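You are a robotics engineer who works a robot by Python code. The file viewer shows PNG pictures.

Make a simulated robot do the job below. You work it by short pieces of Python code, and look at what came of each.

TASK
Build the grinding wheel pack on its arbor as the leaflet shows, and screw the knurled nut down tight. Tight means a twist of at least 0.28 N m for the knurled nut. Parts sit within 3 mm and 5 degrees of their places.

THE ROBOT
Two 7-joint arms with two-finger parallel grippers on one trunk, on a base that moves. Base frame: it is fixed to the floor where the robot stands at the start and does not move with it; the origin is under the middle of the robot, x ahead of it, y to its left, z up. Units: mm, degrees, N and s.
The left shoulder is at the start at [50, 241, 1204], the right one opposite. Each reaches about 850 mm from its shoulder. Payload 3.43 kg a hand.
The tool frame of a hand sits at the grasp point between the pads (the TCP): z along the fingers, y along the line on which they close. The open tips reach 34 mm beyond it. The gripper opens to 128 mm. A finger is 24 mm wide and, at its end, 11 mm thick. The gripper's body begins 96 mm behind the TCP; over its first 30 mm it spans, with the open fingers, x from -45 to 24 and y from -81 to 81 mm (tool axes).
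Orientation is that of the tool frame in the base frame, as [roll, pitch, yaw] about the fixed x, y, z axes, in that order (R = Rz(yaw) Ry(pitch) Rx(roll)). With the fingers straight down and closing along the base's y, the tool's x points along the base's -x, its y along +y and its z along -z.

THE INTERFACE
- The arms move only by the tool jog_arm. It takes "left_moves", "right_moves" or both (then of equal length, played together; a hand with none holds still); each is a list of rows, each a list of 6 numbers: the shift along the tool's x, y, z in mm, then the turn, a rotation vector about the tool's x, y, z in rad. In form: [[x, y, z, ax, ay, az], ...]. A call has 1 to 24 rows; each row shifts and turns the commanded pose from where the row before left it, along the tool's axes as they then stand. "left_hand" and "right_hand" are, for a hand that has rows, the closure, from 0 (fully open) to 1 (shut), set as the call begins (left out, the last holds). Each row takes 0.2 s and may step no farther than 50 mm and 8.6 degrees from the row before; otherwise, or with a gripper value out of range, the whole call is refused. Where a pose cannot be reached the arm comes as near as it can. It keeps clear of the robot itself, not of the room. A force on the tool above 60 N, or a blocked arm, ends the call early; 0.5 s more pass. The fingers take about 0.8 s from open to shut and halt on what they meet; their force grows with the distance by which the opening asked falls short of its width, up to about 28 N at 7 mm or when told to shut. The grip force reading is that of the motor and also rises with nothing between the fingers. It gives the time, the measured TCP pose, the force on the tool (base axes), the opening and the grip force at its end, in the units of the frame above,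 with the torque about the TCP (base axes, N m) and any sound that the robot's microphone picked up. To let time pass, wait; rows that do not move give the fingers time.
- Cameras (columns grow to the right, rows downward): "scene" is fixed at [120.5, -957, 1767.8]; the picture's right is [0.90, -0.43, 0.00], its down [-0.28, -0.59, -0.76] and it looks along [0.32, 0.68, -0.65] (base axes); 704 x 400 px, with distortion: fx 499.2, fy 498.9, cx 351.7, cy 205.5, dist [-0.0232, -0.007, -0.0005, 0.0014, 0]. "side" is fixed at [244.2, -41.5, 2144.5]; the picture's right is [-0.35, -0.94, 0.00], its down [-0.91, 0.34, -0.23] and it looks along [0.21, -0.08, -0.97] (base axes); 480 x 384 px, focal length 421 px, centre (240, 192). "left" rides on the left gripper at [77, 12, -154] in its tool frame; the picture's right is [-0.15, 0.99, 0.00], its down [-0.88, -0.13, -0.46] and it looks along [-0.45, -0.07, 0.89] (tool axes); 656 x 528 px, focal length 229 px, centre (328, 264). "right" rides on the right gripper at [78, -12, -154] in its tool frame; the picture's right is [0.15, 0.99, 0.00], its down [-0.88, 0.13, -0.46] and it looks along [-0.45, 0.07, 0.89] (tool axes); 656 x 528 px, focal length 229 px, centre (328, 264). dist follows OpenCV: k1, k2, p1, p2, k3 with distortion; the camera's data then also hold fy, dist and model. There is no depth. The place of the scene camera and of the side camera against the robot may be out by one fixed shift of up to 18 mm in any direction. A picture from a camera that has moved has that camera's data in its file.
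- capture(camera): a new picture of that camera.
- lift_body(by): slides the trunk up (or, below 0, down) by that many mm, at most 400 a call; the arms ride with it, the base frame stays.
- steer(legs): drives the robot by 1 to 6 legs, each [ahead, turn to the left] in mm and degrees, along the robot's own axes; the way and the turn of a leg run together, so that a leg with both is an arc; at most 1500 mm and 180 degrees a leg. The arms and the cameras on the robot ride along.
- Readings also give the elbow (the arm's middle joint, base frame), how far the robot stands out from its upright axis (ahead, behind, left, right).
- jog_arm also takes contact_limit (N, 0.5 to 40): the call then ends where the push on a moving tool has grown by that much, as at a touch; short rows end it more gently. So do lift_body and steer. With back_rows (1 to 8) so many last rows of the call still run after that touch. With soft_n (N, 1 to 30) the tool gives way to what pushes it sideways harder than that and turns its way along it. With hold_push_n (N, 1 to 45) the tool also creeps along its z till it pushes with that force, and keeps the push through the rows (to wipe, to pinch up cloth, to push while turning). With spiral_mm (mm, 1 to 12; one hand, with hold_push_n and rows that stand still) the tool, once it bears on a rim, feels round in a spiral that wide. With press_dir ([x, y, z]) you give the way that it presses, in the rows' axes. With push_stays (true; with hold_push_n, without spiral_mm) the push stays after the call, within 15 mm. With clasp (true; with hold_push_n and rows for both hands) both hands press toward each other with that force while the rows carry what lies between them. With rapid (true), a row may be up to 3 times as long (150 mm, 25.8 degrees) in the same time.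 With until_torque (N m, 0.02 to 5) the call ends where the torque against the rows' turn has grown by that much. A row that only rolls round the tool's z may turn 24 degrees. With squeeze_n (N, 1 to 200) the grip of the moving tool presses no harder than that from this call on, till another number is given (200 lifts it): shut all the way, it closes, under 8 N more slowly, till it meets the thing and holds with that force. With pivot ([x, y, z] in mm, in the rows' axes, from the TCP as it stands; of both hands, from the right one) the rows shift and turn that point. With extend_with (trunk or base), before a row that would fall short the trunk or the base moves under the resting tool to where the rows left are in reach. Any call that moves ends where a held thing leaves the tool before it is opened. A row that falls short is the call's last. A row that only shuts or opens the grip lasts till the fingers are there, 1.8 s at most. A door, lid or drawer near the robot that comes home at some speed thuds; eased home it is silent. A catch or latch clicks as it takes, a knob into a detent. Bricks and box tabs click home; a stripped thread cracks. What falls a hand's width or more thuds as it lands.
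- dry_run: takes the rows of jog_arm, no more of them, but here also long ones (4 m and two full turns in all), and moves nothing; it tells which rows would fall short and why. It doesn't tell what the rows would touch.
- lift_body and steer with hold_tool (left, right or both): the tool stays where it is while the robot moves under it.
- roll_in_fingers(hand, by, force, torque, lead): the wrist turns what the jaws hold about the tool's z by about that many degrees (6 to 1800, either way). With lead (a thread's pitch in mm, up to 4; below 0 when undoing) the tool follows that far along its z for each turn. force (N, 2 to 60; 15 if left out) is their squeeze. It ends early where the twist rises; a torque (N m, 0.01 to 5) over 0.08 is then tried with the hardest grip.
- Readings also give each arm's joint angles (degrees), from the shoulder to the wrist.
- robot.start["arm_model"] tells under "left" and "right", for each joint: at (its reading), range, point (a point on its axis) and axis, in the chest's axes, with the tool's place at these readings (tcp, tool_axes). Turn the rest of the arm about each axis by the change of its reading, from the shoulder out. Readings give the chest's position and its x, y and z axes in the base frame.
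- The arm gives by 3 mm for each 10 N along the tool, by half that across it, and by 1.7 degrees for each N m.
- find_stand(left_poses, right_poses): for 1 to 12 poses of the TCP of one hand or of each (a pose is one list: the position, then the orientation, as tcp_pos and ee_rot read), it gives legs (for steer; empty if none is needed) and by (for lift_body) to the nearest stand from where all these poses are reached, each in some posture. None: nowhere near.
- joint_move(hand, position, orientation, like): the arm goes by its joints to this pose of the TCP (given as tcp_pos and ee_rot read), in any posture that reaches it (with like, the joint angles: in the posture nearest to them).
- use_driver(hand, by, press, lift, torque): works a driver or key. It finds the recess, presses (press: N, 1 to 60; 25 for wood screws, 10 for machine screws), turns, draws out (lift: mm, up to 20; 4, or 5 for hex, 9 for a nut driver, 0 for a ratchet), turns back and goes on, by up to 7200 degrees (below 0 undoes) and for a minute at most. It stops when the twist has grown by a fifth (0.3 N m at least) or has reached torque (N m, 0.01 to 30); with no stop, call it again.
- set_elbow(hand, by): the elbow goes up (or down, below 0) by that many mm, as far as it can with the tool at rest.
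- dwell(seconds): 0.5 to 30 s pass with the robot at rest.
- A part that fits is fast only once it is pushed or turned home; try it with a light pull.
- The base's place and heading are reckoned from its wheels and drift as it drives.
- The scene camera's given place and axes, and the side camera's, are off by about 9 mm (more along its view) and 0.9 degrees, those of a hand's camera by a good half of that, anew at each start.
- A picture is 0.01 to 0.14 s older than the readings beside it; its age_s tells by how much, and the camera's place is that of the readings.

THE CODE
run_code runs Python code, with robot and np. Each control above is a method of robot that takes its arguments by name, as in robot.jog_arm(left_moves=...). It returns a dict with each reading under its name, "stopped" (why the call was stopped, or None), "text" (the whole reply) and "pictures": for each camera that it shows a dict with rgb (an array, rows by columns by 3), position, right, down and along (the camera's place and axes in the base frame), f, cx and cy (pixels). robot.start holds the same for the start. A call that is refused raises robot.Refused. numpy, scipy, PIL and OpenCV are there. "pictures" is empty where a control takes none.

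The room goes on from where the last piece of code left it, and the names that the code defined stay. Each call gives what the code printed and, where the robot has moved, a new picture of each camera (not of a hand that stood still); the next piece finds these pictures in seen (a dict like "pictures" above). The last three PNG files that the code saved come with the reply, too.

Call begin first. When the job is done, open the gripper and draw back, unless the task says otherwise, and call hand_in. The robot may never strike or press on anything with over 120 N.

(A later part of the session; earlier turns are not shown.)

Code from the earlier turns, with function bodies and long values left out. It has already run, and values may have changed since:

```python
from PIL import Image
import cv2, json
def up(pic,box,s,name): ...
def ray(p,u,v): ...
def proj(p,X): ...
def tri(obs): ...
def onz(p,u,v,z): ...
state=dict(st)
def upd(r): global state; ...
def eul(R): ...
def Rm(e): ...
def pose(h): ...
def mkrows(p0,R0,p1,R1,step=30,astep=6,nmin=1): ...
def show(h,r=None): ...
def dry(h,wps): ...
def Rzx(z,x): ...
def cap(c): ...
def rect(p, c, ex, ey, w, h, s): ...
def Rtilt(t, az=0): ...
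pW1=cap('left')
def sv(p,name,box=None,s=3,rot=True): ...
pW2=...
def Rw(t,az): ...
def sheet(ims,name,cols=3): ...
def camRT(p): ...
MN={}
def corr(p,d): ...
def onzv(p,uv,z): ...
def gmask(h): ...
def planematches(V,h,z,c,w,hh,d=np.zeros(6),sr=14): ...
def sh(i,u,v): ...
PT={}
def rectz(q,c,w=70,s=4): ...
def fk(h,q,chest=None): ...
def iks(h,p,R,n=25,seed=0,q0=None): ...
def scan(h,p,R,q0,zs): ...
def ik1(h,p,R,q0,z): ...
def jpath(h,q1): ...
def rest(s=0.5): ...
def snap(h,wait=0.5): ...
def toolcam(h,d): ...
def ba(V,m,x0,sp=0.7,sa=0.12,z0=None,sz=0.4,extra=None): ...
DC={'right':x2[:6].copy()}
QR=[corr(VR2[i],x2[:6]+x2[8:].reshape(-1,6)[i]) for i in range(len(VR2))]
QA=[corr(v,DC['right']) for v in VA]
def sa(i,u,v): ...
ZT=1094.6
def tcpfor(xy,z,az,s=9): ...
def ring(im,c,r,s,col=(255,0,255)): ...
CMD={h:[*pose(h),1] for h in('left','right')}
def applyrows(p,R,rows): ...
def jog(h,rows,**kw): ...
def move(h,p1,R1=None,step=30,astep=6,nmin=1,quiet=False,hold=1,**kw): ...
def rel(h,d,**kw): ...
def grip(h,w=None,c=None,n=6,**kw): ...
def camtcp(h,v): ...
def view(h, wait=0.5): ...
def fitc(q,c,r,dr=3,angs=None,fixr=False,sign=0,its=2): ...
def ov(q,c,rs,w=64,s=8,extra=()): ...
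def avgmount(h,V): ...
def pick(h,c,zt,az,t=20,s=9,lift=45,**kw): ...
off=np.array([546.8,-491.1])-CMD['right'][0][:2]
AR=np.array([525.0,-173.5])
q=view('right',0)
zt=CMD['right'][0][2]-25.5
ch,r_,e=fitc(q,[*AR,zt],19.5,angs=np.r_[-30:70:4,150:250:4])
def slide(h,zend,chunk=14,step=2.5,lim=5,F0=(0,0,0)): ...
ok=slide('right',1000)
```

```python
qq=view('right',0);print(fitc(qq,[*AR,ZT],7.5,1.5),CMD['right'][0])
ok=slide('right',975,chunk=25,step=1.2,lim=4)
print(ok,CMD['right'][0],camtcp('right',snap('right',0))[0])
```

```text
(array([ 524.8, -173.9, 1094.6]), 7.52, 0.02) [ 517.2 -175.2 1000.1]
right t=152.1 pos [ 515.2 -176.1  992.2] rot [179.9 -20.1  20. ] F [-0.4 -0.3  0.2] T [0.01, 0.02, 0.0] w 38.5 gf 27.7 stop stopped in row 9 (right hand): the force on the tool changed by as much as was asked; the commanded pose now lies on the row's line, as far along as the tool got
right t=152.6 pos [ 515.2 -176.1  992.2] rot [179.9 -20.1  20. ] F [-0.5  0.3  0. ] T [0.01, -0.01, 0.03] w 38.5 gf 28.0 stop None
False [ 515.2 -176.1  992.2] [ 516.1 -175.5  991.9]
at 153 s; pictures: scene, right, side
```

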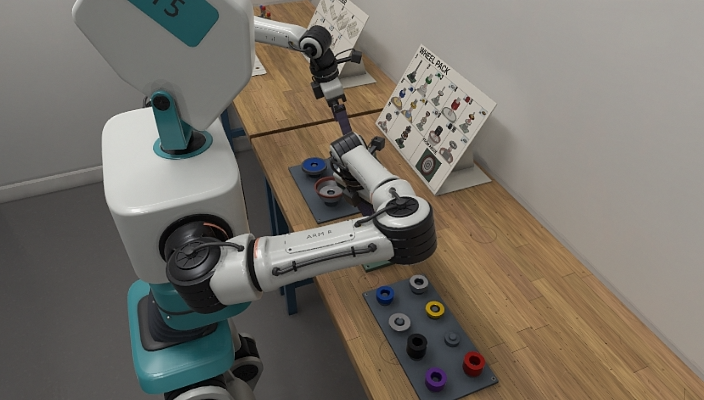

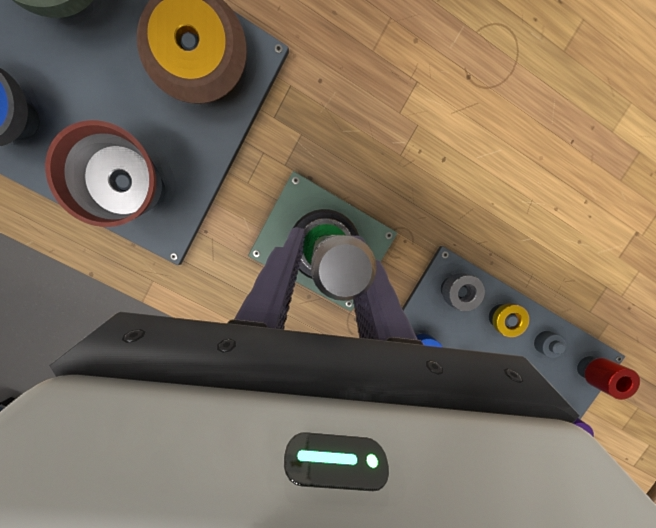

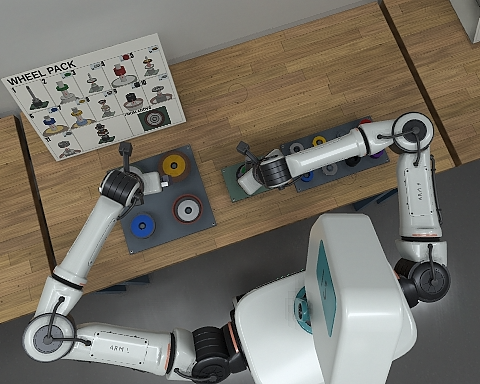

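```python
AR=np.array([524.9,-173.7])
ims=[]
for qx in [QR[0],QR[2],QR[7],QR[9],QA[0]]:
    for z in (950,956,962):
        ims.append(ov(qx,[*AR,z],[10,26],80,4))
sheet(ims,'a.png',6)
```

```text
at 153 s; pictures: a.png
```

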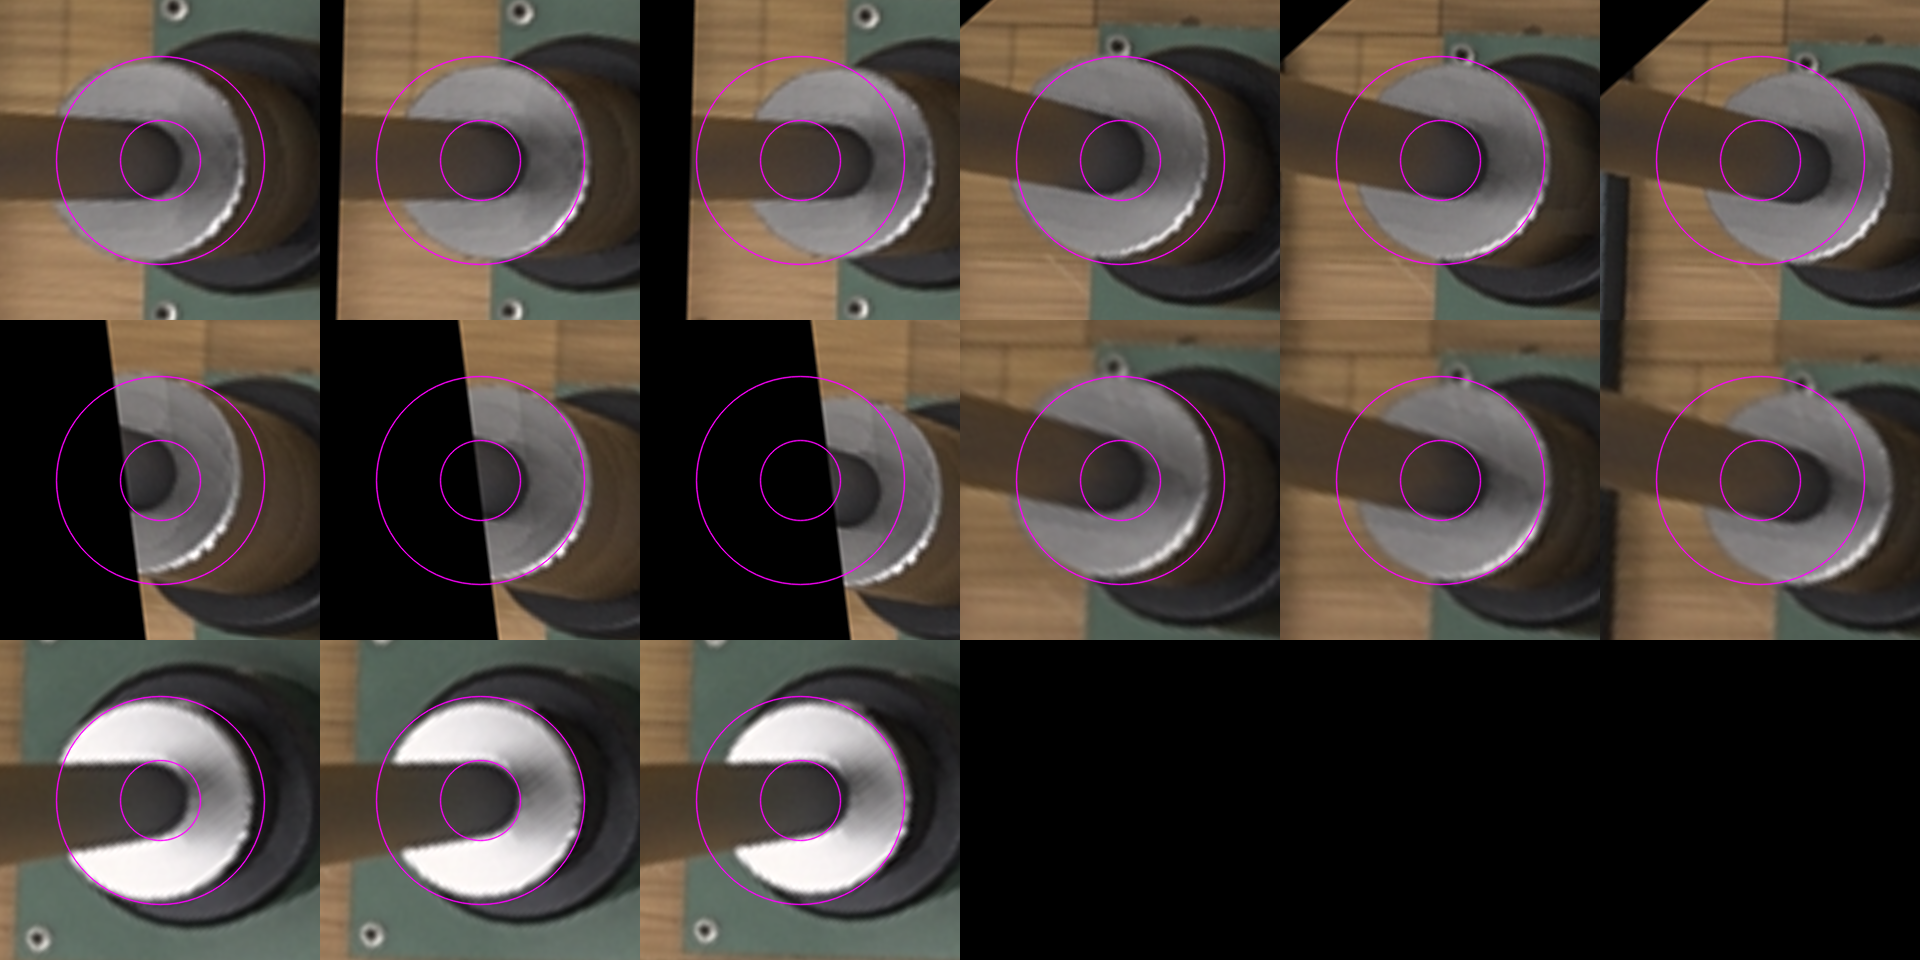

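```python
ZS=955
def release(h,w=60,zup=1160):
    grip(h,w=w,n=7)
    r=rel(h,[0,0,15],step=4,quiet=True,contact_limit=6)
    if r['bad']:show(h);return False
    r=move(h,[*CMD[h][0][:2],zup],step=15)
    return not r['bad']
release('right')
move('right',[530,-320,1160],Rw(20,20))
move('right',[530,-320,1070],Rw(20,30))
q=view('right')
Image.fromarray(ov(q,[*AR,965],[10,20],100,6)).save('a.png')
move('right',tcpfor(PT['red'],1050,20),Rw(20,20))
```

```text
right t=154.6 pos [ 515.2 -176.1  992.2] rot [179.9 -20.1  20. ] F [-0.2  0.1  0.8] T [0.0, 0.02, 0.01] w 60.7 gf 0.1 stop None
right t=158.3 pos [ 517.8 -174.8 1161. ] rot [179.8 -20.   20. ] F [-0.5 -0.5 -0.9] T [0.02, 0.03, 0.02] w 60.7 gf 0.1 stop None
right t=159.8 pos [ 531.1 -318.2 1157.9] rot [179.7 -20.1  19.9] F [ 0.9 -0.1 -0.4] T [-0.04, 0.0, 0.02] w 60.7 gf 0.1 stop None
right t=160.8 pos [ 530.6 -318.1 1071.2] rot [-179.8  -19.9   30.2] F [ 0.   0.4 -0.8] T [-0.02, 0.01, 0.01] w 60.7 gf 0.0 stop None
right t=163.7 pos [ 535.1 -569.5 1051.7] rot [-179.6  -20.    20.2] F [-0.4  0.  -0.2] T [-0.02, -0.01, 0.02] w 60.7 gf 0.1 stop None
at 164 s; pictures: scene, right, side, a.png
```

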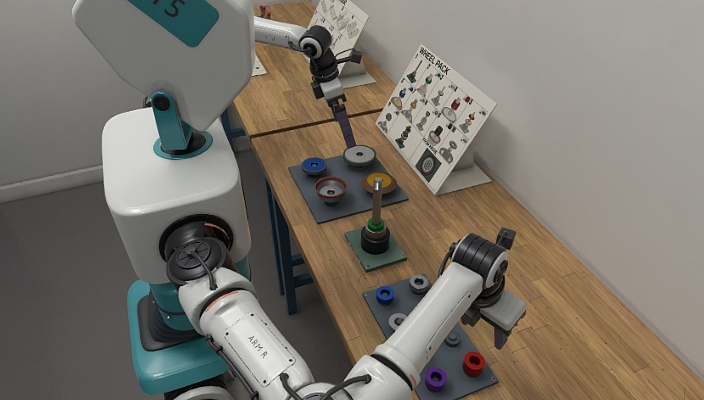

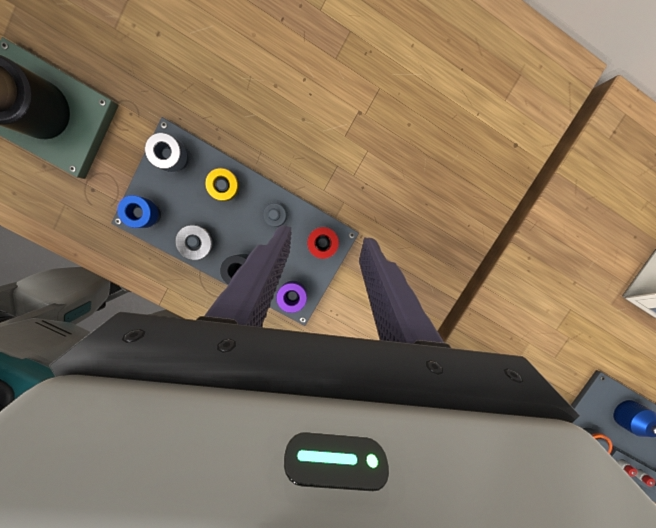

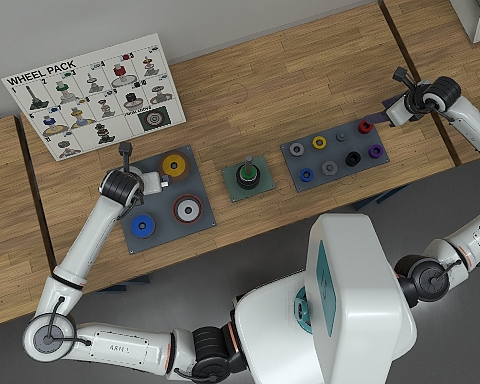

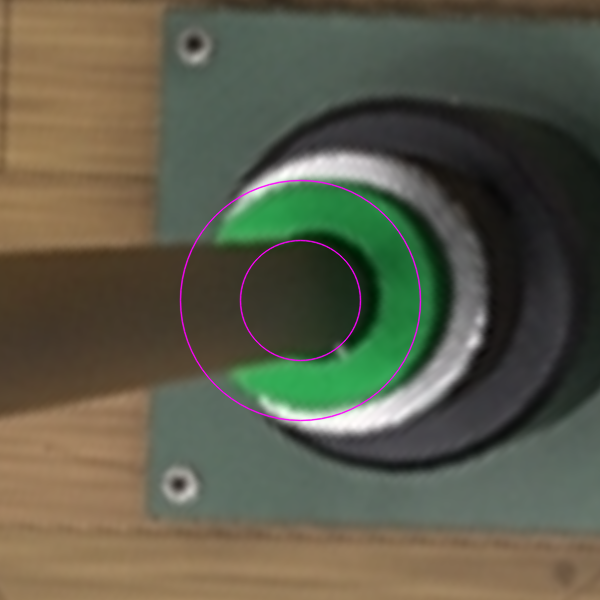

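```python
VL=[snap('left')]
views=[([600,100,1030],15,-10),([600,130,1030],10,40),([580,110,1040],5,-80),([600,60,1050],5,-130),([560,20,1070],25,-50),([540,-40,1130],30,-45),([540,-40,1150],10,-20),([560,60,1040],30,-10),([500,40,1040],10,-20)]
for p,t,a in views:
    r=move('left',p,Rw(t,a))
    if r['bad']:break
    VL.append(snap('left'));print(state['left_joint angles'])
sheet([v['rgb'][:350] for v in VL],'a.png')
```

```text
left t=165.3 pos [ 599.7  100.4 1028.6] rot [179.9 -14.8  -9.8] F [ 0.1 -0.9 -0.4] T [0.0, -0.05, -0.02] w 127.9 gf 0.0 stop None
[121.8, 51.3, -123.2, 100.5, -80.9, 67.4, 36.1]
left t=168.0 pos [ 601.2  129.5 1029.9] rot [-179.8  -10.1   39.9] F [-0.3  0.4 -0.1] T [-0.02, 0.0, 0.04] w 127.9 gf 0.1 stop None
[120.5, 46.0, -123.4, 92.9, -79.7, 77.7, 82.2]
left t=173.3 pos [ 580.6  110.1 1041.4] rot [-180.    -4.9  -80. ] F [-0.2  0.2  0.3] T [0.0, 0.03, -0.01] w 127.9 gf 0.1 stop None
[114.4, 50.6, -112.6, 89.9, -71.5, 83.2, -42.9]
left t=176.1 pos [ 599.2   59.8 1050.3] rot [ 179.9   -5.1 -130. ] F [-0.2  0.4  0.1] T [-0.03, 0.02, 0.0] w 127.9 gf 0.1 stop None
[110.1, 39.4, -107.2, 79.2, -69.0, 89.1, -91.2]
left t=179.8 pos [ 560.3   20.2 1070.4] rot [-179.9  -25.4  -49.9] F [-0.4  0.5 -0.1] T [0.01, 0.02, -0.01] w 127.9 gf 0.0 stop None
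[118.2, 57.6, -110.4, 110.9, -75.9, 63.1, 2.0]
left t=181.5 pos [ 541.   -39.7 1129.7] rot [180.  -29.8 -45.2] F [-0.5  0.6 -0.9] T [-0.03, -0.03, -0.03] w 127.9 gf 0.1 stop None
[125.5, 51.5, -107.3, 115.3, -75.2, 62.6, 19.1]
left t=183.5 pos [ 539.1  -38.8 1150.7] rot [179.9 -10.1 -20.2] F [ 0.1 -0.8 -0.1] T [0.03, 0.02, 0.02] w 127.9 gf 0.0 stop None
[130.6, 34.1, -110.6, 98.8, -63.5, 81.7, 40.4]
left t=185.5 pos [ 560.3   58.  1039.8] rot [-179.9  -30.    -9.9] F [-0.1  0.8 -0.1] T [-0.01, -0.01, 0.02] w 127.9 gf 0.0 stop None
[127.1, 58.2, -125.1, 124.1, -102.0, 60.4, 59.8]
left t=187.3 pos [ 500.6   39.7 1039.9] rot [180.  -10.1 -20.1] F [-0.3 -0.1 -0.3] T [0.01, 0.0, 0.01] w 127.9 gf 0.0 stop None
[128.1, 51.7, -122.2, 119.1, -77.2, 71.3, 42.1]
at 188 s; pictures: scene, left, side, a.png
```

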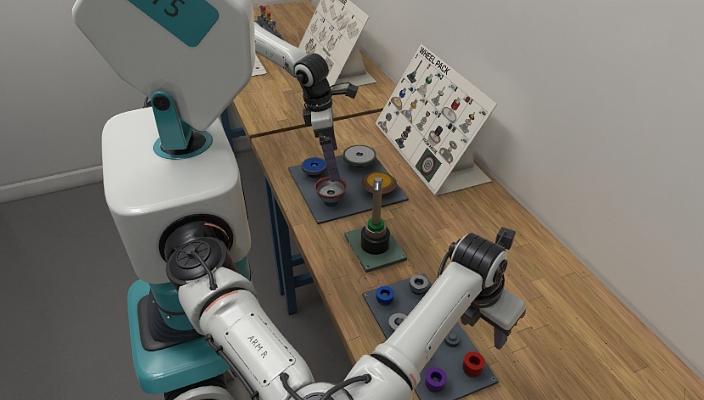

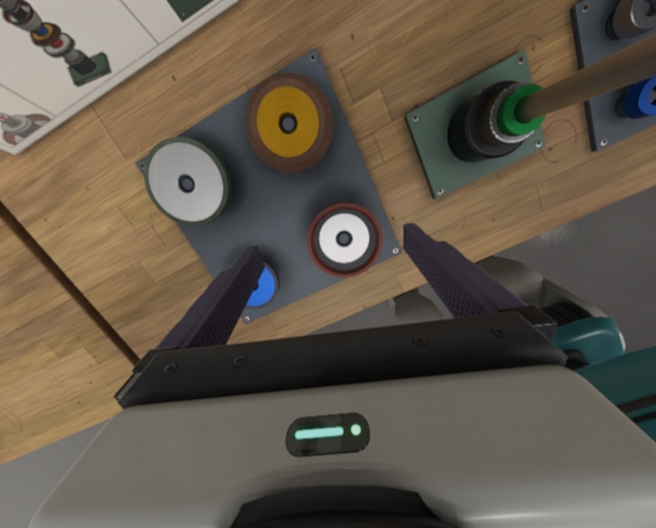

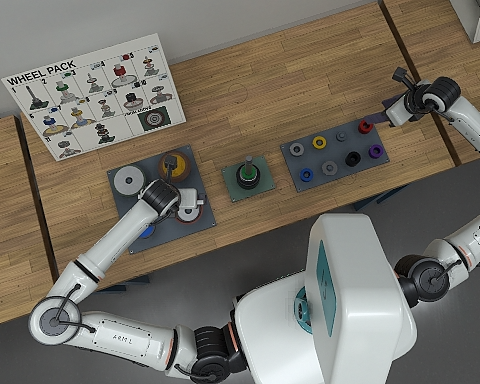

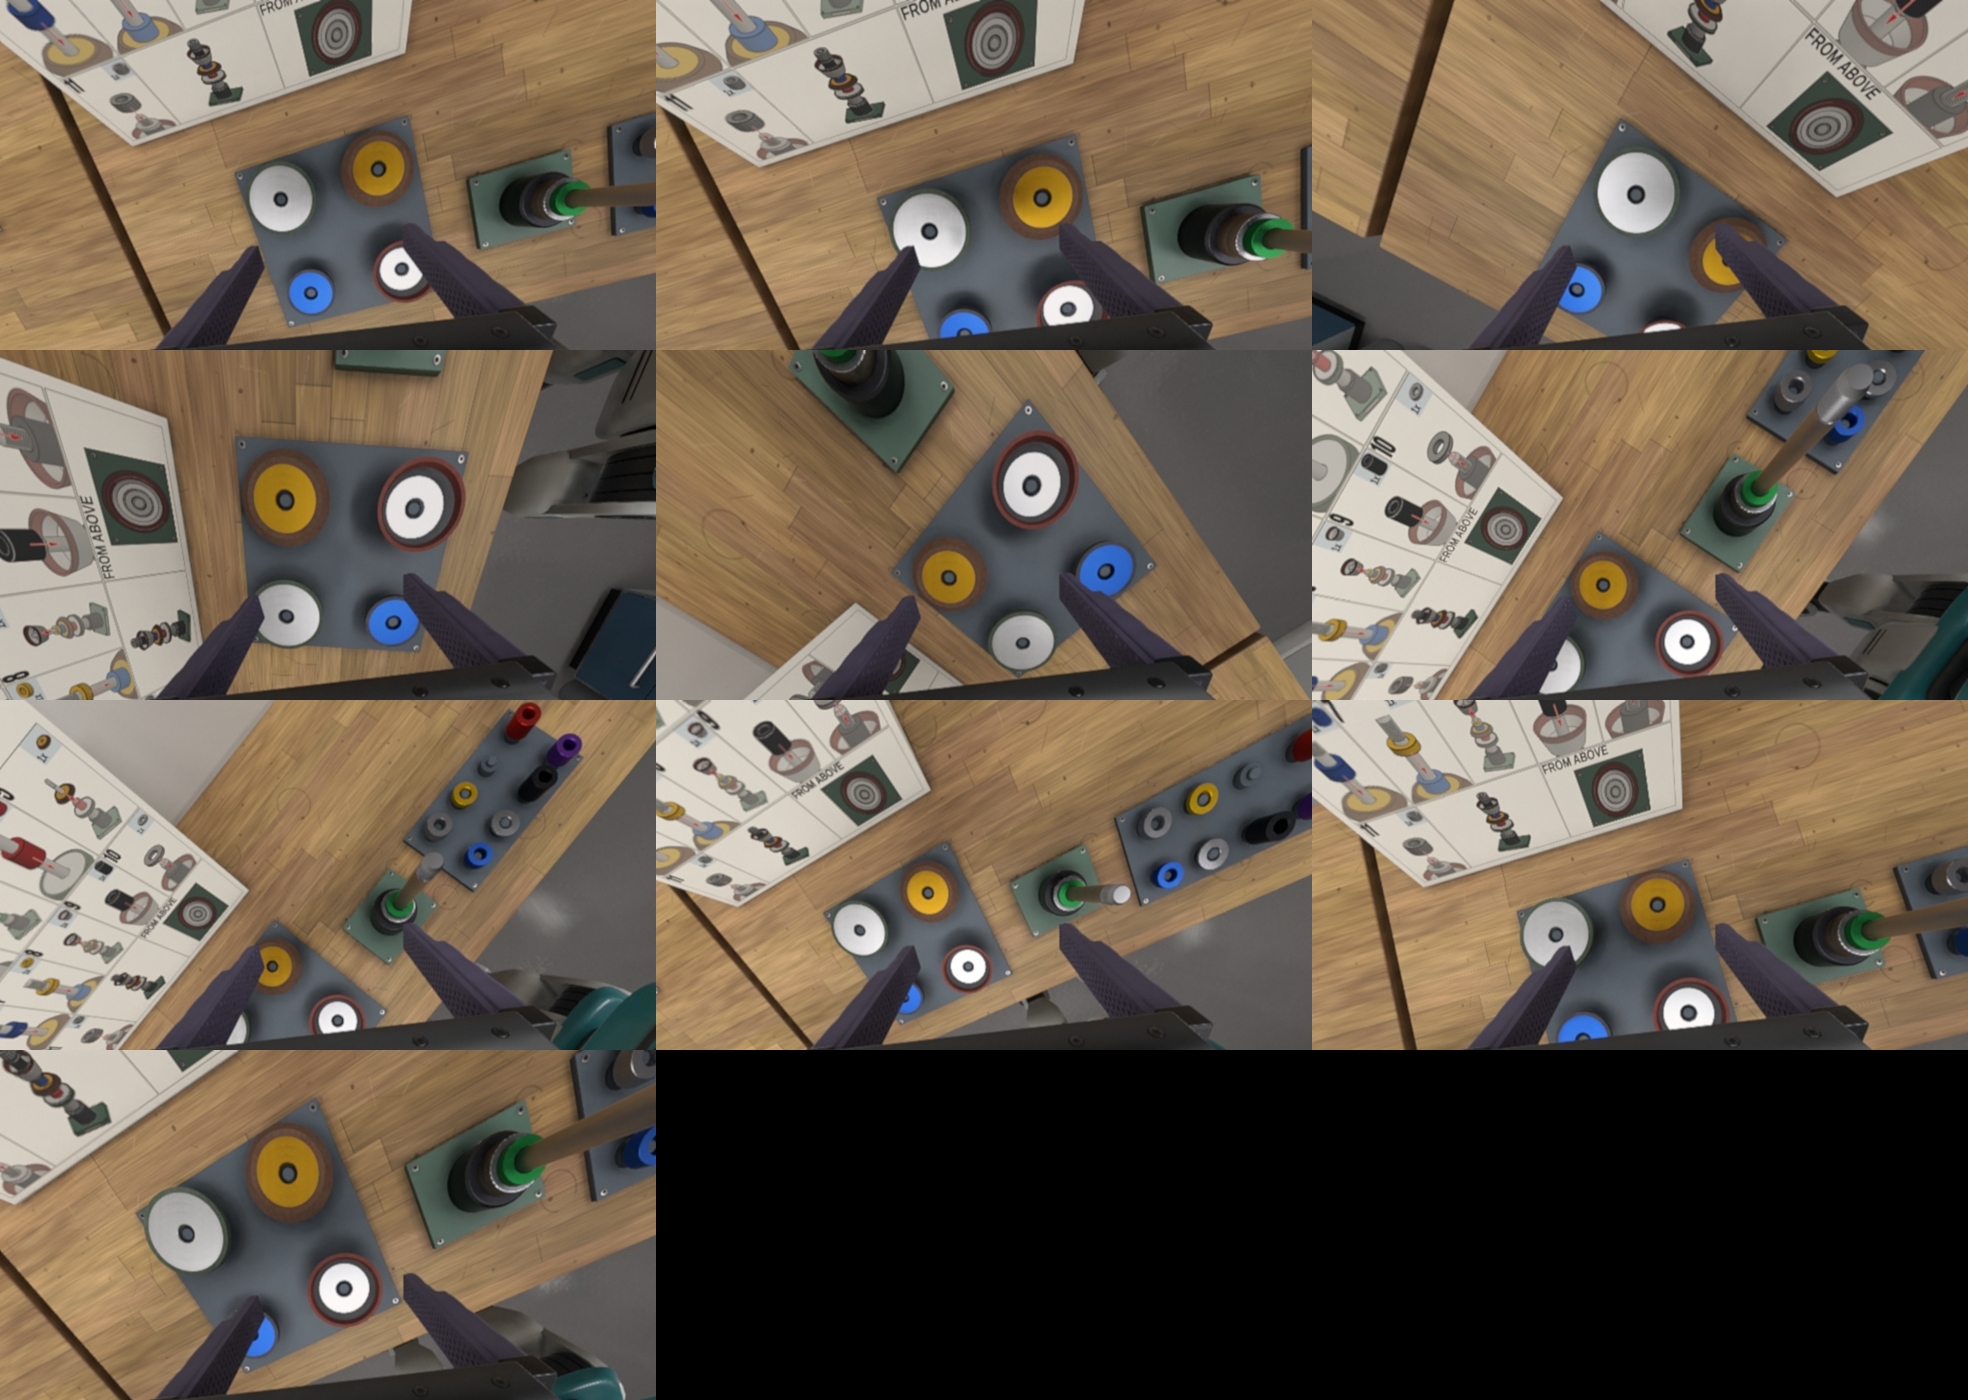

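```python
MN['left']=avgmount('left',VL)
x=np.r_[np.zeros(7),880]
for it in range(2):
    m,Rr=planematches(VL,'left',x[7],(620,20),560,900,x[:6],14 if it==0 else 6)
    x=ba(VL,m,x[:8],z0=880.3)
_=ba(VL,m,x[:8])
xL=x.copy();DC['left']=xL[:6].copy();print(xL[8:].reshape(-1,6).round(2).tolist())
QL=[corr(VL[i],xL[:6]+xL[8:].reshape(-1,6)[i]) for i in range(len(VL))]
def sl(i,u,v):return (QL[i],u-656*(i%3),v-350*(i//3))
for nm,o in {'white':[sl(0,281,199),sl(1,929.5,231.5),sl(2,1636,194),sl(3,286,616),sl(4,1023,643),sl(7,860,930),sl(8,1556,934),sl(9,186.5,1234)],
 'dish':[sl(0,378.5,169),sl(1,1042.5,198),sl(3,285,500),sl(4,949,577),sl(5,1603,584),sl(6,272.5,966),sl(7,927.5,893),sl(8,1657,905),sl(9,288,1173)],
 'cup':[sl(0,401.5,269),sl(1,1068,309),sl(3,414,508),sl(4,1031.5,485.5),sl(5,1687,642),sl(6,337.5,1020),sl(7,968,967),sl(8,1688,1013),sl(9,344,1289)],
 'tip':[sl(5,1858,376),sl(6,433,860),sl(7,1122,894)],
 'screw':[sl(0,405,121.5),sl(1,1072,141.5),sl(2,1779,241),sl(3,242,443.5),sl(9,313,1107)]}.items():
    X,e=tri(o);PT[nm]=X;print(nm,X,e)
im=cv2.resize(VL[0]['rgb'][200:320,220:460],None,fx=7,fy=7,interpolation=cv2.INTER_CUBIC)
im=np.clip(im.astype(float)*1.6,0,255).astype(np.uint8);tc=toolcam('left',DC['left'])
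for sy in(-1,1):
    uv=(proj(tc,[(12,sy*64,-20),(12,sy*64,34),(-12,sy*64,34),(-12,sy*64,-20)])-[220,200]+.5)*7
    cv2.polylines(im,[uv.astype(np.int32)],False,(255,255,0),1)
Image.fromarray(im).save('a.png')
```

```text
[  77.8   11.2 -154.5] [0.9 0.9 0.6] [[-0.1467, 0.9892, 0.0002], [-0.8806, -0.1305, -0.4555], [-0.4505, -0.067, 0.8902]]
n 1608 cost/n 0.15 d [-2.74, -0.39, -3.9, -0.23, 0.26, 0.15, 0.0, 880.4] sd [0.39, 0.38, 1.02, 0.05, 0.06, 0.16, 1.0, 0.39]
n 1650 cost/n 0.16 d [-2.72, -0.41, -3.63, -0.22, 0.25, 0.1, 0.0, 880.39] sd [0.38, 0.38, 1.03, 0.05, 0.06, 0.16, 1.0, 0.39]
n 1650 cost/n 0.16 d [-2.71, 0.03, -4.87, -0.22, 0.25, 0.13, -0.0, 882.44] sd [0.38, 0.54, 1.51, 0.05, 0.06, 0.17, 1.0, 1.85]
[[0.33, -1.08, -0.77, -0.0, 0.03, 0.05], [-1.37, -0.12, -0.25, 0.05, -0.02, -0.01], [0.17, 0.58, 0.54, -0.04, -0.0, 0.03], [0.76, -0.36, -0.86, 0.04, 0.09, -0.02], [-0.31, 0.18, 0.16, 0.07, -0.04, 0.01], [0.33, 0.48, 0.6, 0.04, 0.02, -0.01], [0.24, 0.73, -0.26, -0.06, 0.08, -0.05], [-0.81, -0.11, -0.08, -0.02, -0.04, -0.04], [0.54, 0.13, 0.24, -0.08, -0.08, -0.01], [0.04, -0.45, 0.57, -0.01, -0.02, 0.04]]
white [637.7 163.6 923.4] [0.6 0.3 0.8 0.4 1.2 0.7 0.7 0.6]
dish [633.   24.1 923.9] [0.3 0.3 0.6 0.6 1.  0.5 0.4 0.6 0.3]
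cup [489.8  28.8 924.3] [0.2 0.6 0.5 0.6 0.6 0.8 0.9 0.2 0.4]
tip [ 526.2 -172.1 1096. ] [0.2 0.9 1.1]
screw [687.3 -35.5 886.4] [1.  1.  1.2 0.5 0.7]
at 188 s; pictures: a.png
```

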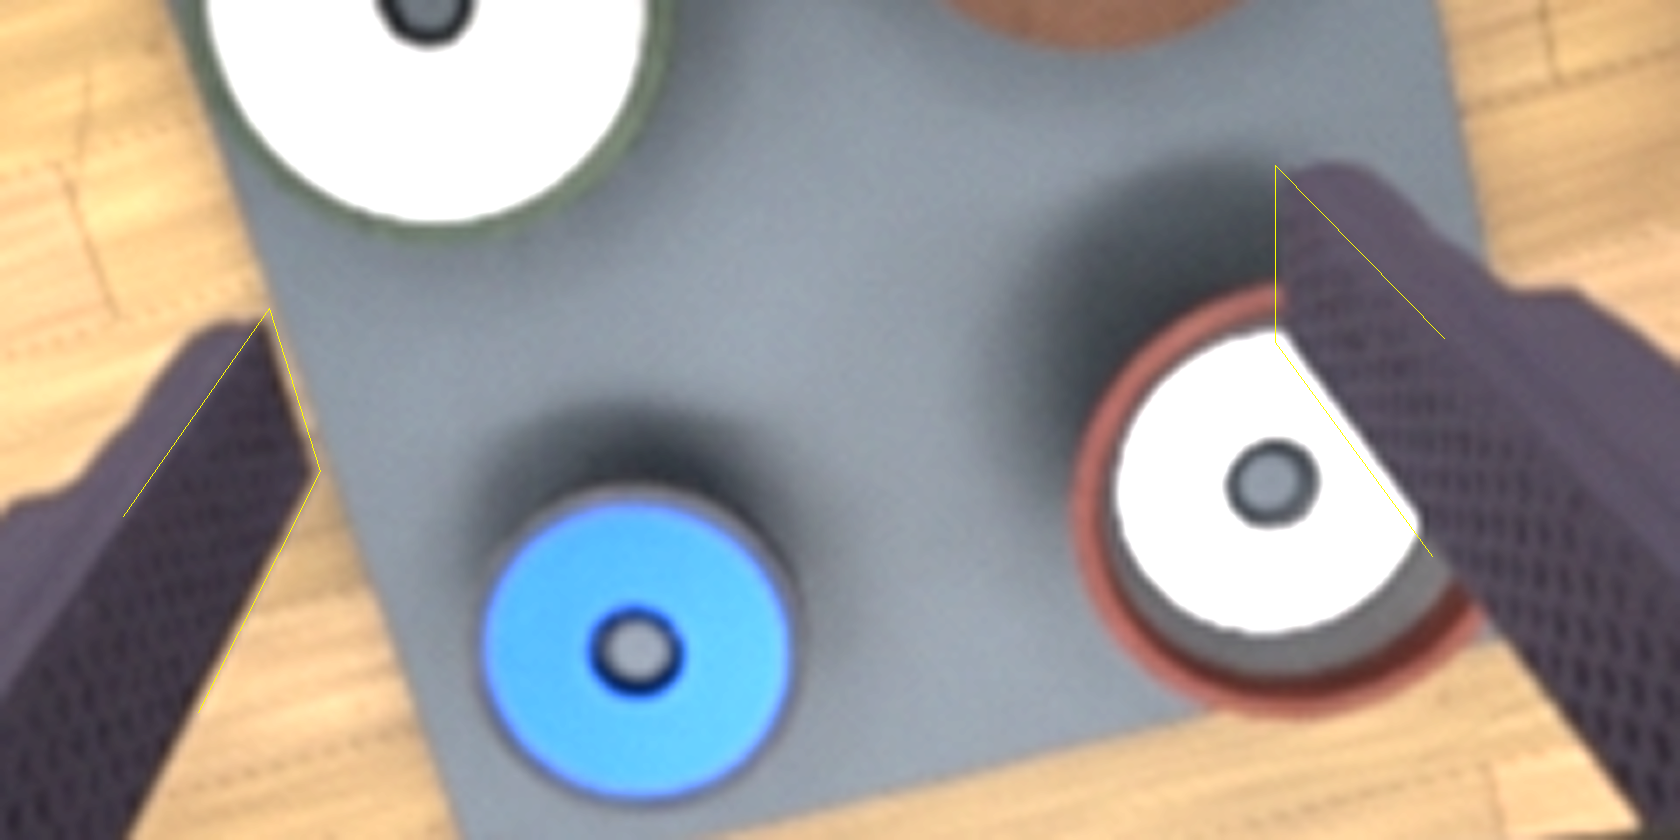

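```python
def fitrz(Qs,c,r,dr=3,sign=0):
    # multi-view circle: fit the circle in each view, solve for the height from parallax
    c=np.array(c,float)
    for it in range(3):
        o=[];rs=[]
        for q in Qs:
            cc,rr,e=fitc(q,c,r,dr,sign=sign);uv=proj(q,cc)[0]
            if e<0.5:o.append((q,*uv));rs.append(rr)
        c,res=tri(o);r=float(np.median(rs));dr=2
    return c,r,len(o),res.max().round(1)
print('white face',fitrz([QL[i] for i in(0,1,2,3,4,7,9)],PT['white'],45,sign=-1))
print('dish label',fitrz([QL[i] for i in(0,1,3,4,5,7,8,9)],PT['dish'],34))
print('cup floor',fitrz([QL[i] for i in(3,4,5,7,8,9)],PT['cup'],30,sign=-1))
q1=corr(pW1,DC['left']);q2=corr(pW2,DC['left'])
def u3(u,v):return (656-(u+.5)/3-.5,330-(v+.5)/3-.5)
cw=tri([(q1,*u3(824,508)),(q2,*u3(813,483))]);print(cw)
cd=onz(q1,*u3(1184,459),925);cc=onz(q1,*u3(1428,966),925);print(cd,cc)
def drawc(im,q,c,r,z,box,s,col=(255,255,0)):
    a=np.radians(np.arange(0,361,5));P=np.stack([c[0]+r*np.cos(a),c[1]+r*np.sin(a),np.full(len(a),z)],1)
    uv=(proj(q,P)-box[:2]+.5)*s-.5;cv2.polylines(im,[(uv*16).astype(np.int32)],False,col,1,cv2.LINE_AA,4)
def crop(q,box,s,g=1.0):
    im=cv2.resize(q['rgb'][box[1]:box[3],box[0]:box[2]],None,fx=s,fy=s,interpolation=cv2.INTER_CUBIC)
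    return np.clip(im.astype(float)*g,0,255).astype(np.uint8)
box=np.array([0,0,460,230]);im=crop(q2,box,4,1.7)
for c,l in[(cw[0],[(50,924),(50,914)]),(cd,[(36,926),(50,914)]),(cc,[(45,955),(32,914)])]:
    for r,z in l:drawc(im,q2,c,r,z,box,4)
Image.fromarray(im).rotate(180).save('a.png')
sheet([ov(QL[2],PT['white'],[10,45,50],130,5),ov(QL[3],PT['dish'],[10,35,50],130,5),ov(QL[9],[*PT['cup'][:2],953],[40,45],130,5)],'b.png',3)
```

```text
white face (array([637.9, 163.8, 924.7]), 44.22, 7, np.float64(0.1))
dish label (array([633.7,  24.4, 924.5]), 34.14, 8, np.float64(0.2))
cup floor (array([490.2,  28.9, 924.5]), 31.54, 6, np.float64(0.2))
(array([638.5, 156.9, 926.1]), array([0.5, 0.5]))
[634.7  17.5 925. ] [496.   22.1 925. ]
at 188 s; pictures: a.png, b.png
```

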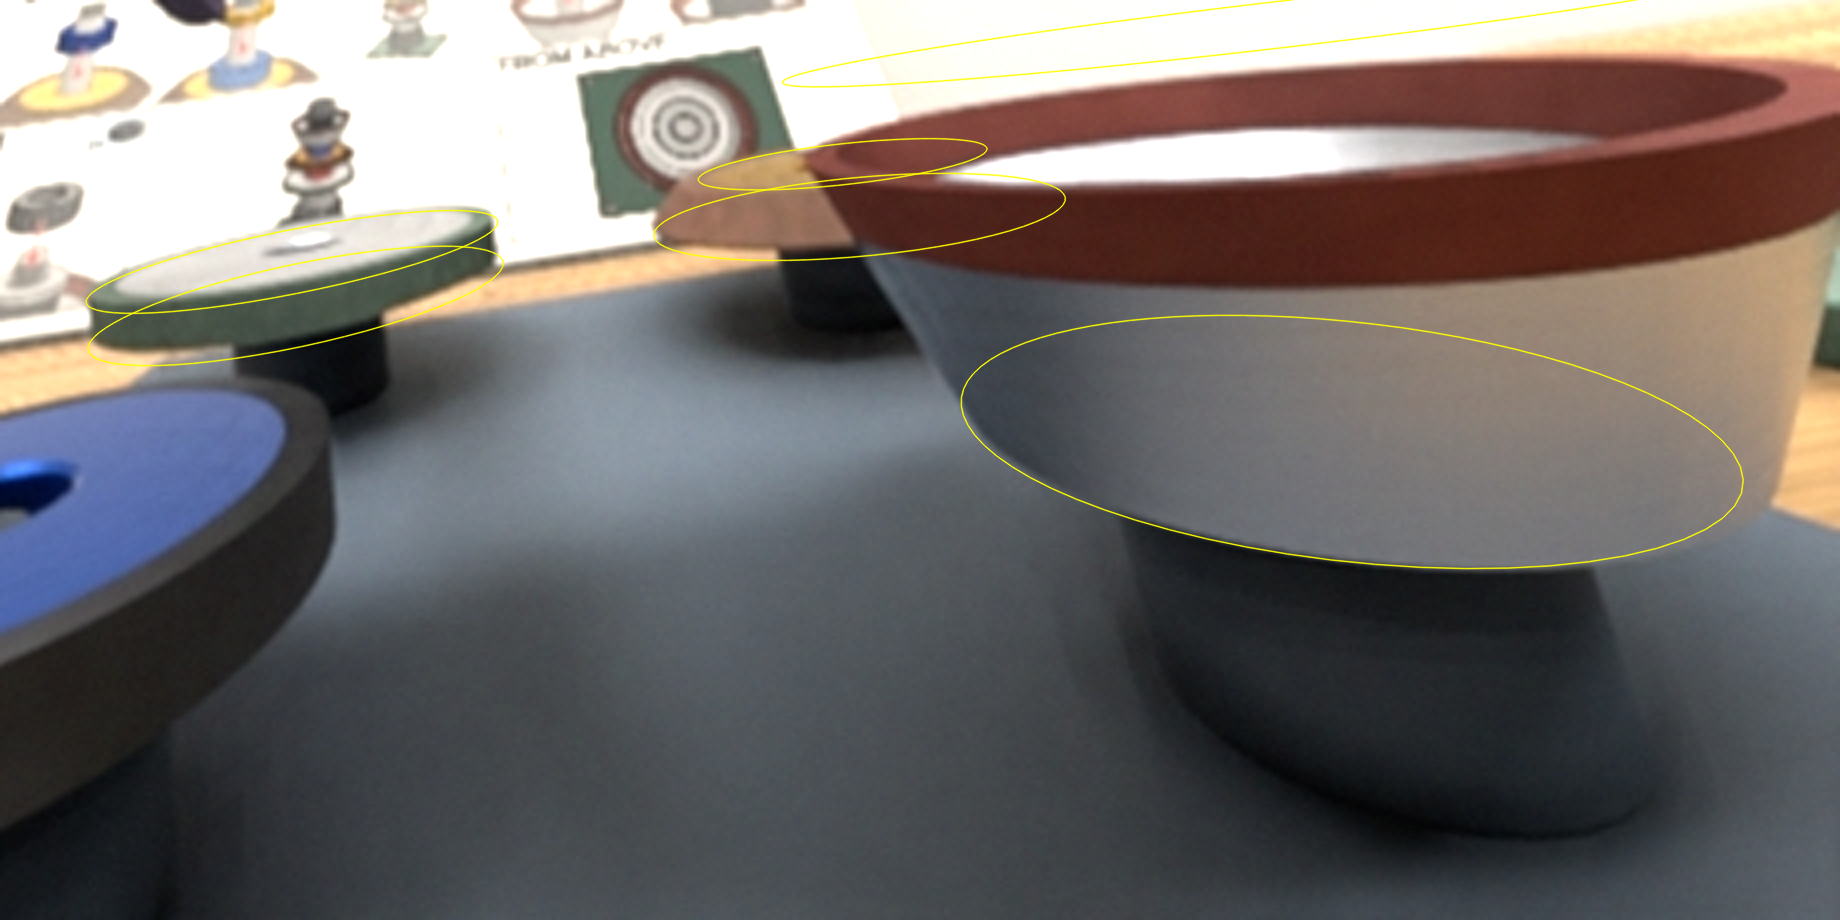

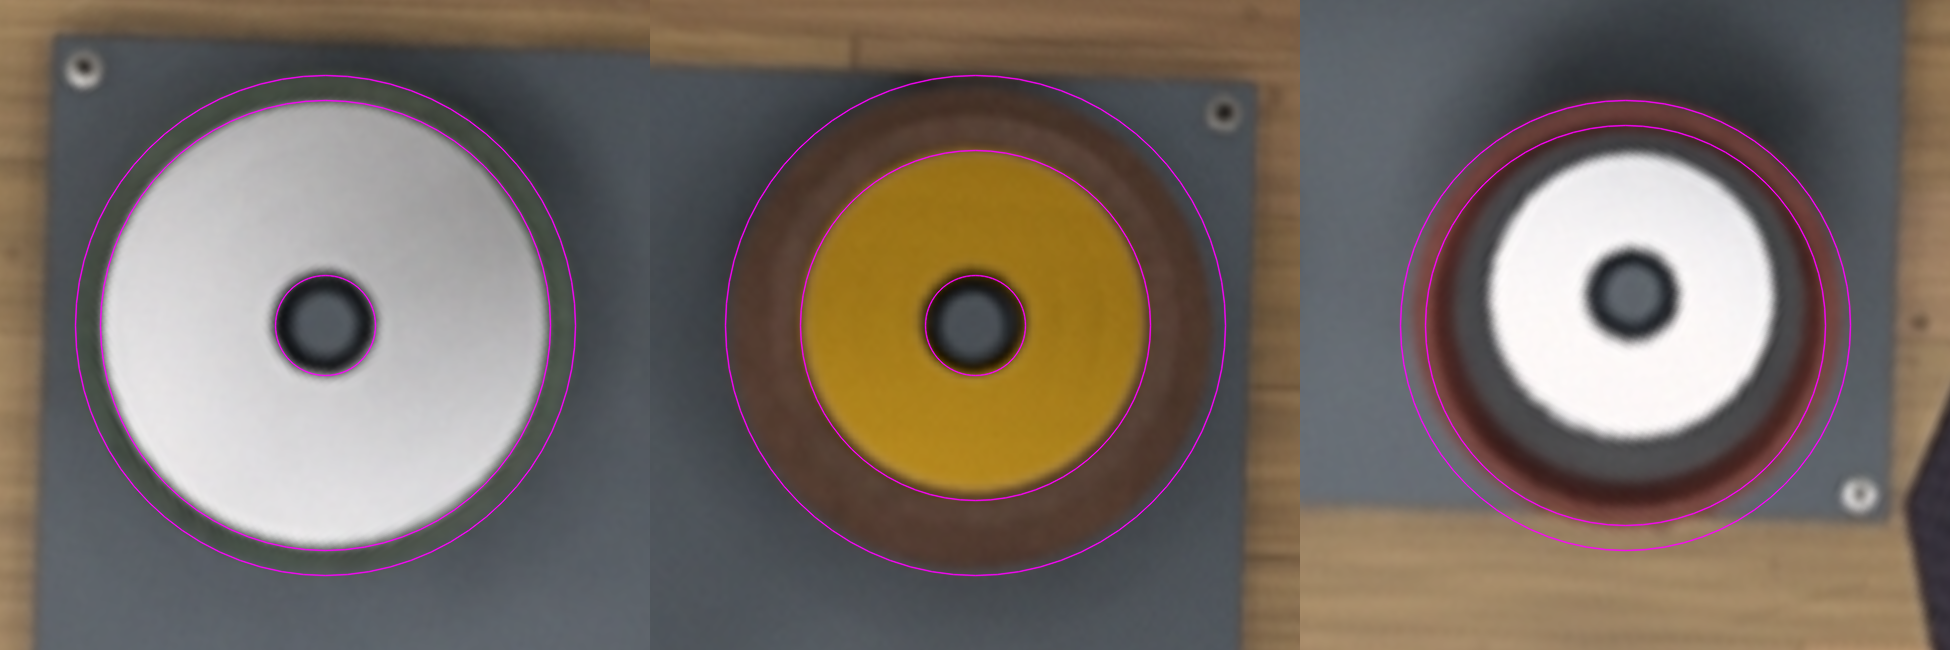

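```python
PT['white']=np.array([637.9,163.8,924.5]);PT['dish']=np.array([633.7,24.4,924.5]);PT['cup']=np.array([490.2,28.9,924.5])
R=Rw(20,-20)
r=dry('left',[(tcpfor(PT['white'],1040,-20),R),(tcpfor(PT['white'],945,-20),R),(tcpfor(PT['white'],1160,-20),R),(tcpfor(AR,1160,-20),R),(tcpfor(AR,990,-20),R)])
move('left',tcpfor(PT['white'],1040,-20),R)
move('left',tcpfor(PT['white'],980,-20),R,step=12)
q=view('left')
c,r_,e=fitc(q,PT['white'],44.2,sign=-1);print(c,r_,e,fitc(q,c,10.5,2),CMD['left'][0],state['left_joint angles'])
Image.fromarray(ov(q,c,[10.5,44.2,50],150,5)).save('a.png')
```

```text
every row is in reach
left t=189.8 pos [ 630.1  167.3 1038.6] rot [180.  -20.1 -20.2] F [ 0.   0.2 -1. ] T [0.0, -0.01, -0.01] w 127.9 gf 0.0 stop None
left t=191.1 pos [630.6 168.4 979.8] rot [180.  -20.1 -20.2] F [ 0.7 -0.3  0.6] T [0.0, -0.03, 0.0] w 127.9 gf 0.1 stop None
[638.3 164.2 924.5] 43.98 0.07 (array([638.5, 164.2, 924.5]), 10.25, 0.09) [629.7 167.3 980. ] [114.1, 59.6, -124.1, 93.8, -83.0, 56.9, 12.4]
at 192 s; pictures: scene, left, side, a.png
```

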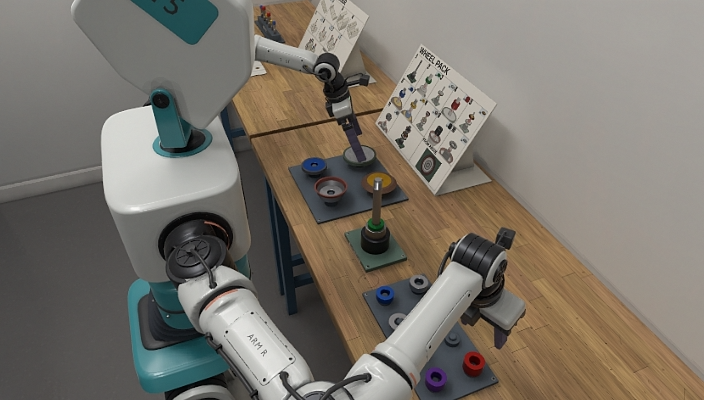

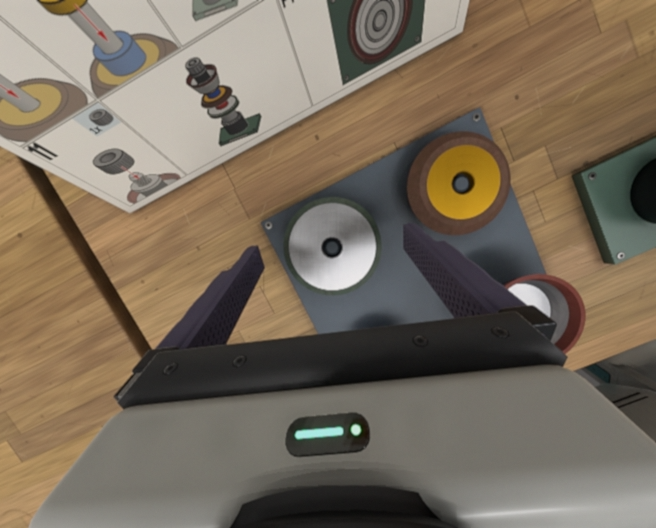

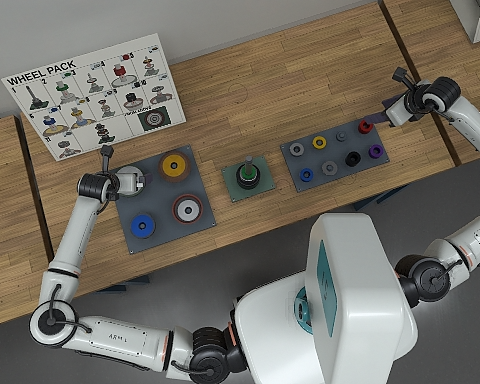

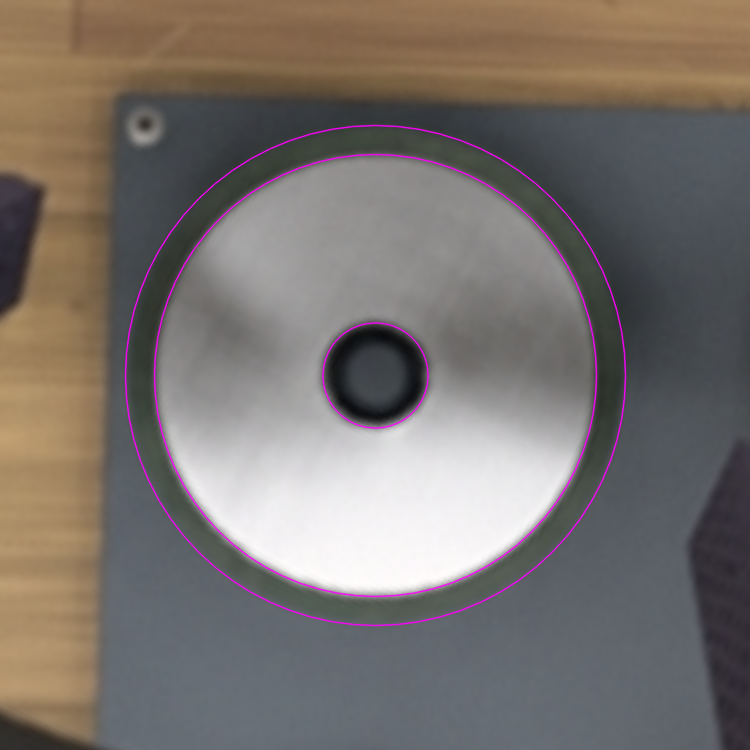

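```python
ok=pick('left',c,945,-20,s=8.5)
if ok:
    r=rel('left',[0,0,14],step=2,hold=3)
    r=rel('left',[0,0,40],step=8,hold=3)
    q=view('left');show('left');print(state['left_ft_force'])
    zt=CMD['left'][0][2]-945+924.5
    c2,r_,e=fitc(q,[*c[:2],zt],44,sign=-1);print(c2,r_,e,fitc(q,c2,10.3,2),CMD['left'][0])
    Image.fromarray(ov(q,c2,[10.3,44,50],130,6)).save('a.png')
```

```text
left t=194.2 pos [631.7 167.1 945.4] rot [180.  -20.  -20.2] F [-0.2 -0.1  0.3] T [0.0, 0.01, 0.01] w 127.9 gf 0.0 stop None
left t=196.6 pos [631.6 167.  945.4] rot [180.  -20.  -20.2] F [ 0.4 -0.2  0.7] T [-0.02, 0.0, -0.01] w 99.0 gf 28.0 stop None
left t=197.1 pos [631.6 167.  945.4] rot [180.  -20.  -20.2] F [ 0.1 -0.2  0.8] T [0.03, -0.01, -0.02] w 99.0 gf 28.0 stop None
left t=199.2 pos [631.  166.6 959.4] rot [180.  -20.  -20.2] F [ 0.9 -0.3 -1.5] T [0.02, 0.02, 0.0] w 99.0 gf 28.2 stop None
left t=200.9 pos [ 629.8  167.7 1000. ] rot [180.  -20.  -20.2] F [-0.8 -0.3 -1.7] T [0.0, 0.04, -0.01] w 99.0 gf 27.9 stop None
left t=201.4 pos [629.8 167.7 999.9] rot [180.  -20.  -20.2] F [ 0.8 -0.5 -3.3] T [0.04, -0.03, 0.0] w 99.0 gf 27.9 stop None
[0.8, -0.5, -3.3]
[637.8 164.3 978.9] 43.95 0.01 (array([638.2, 164.3, 978.9]), 10.1, 0.15) [630.5 167.1 999.4]
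at 201 s; pictures: scene, left, side, a.png
```

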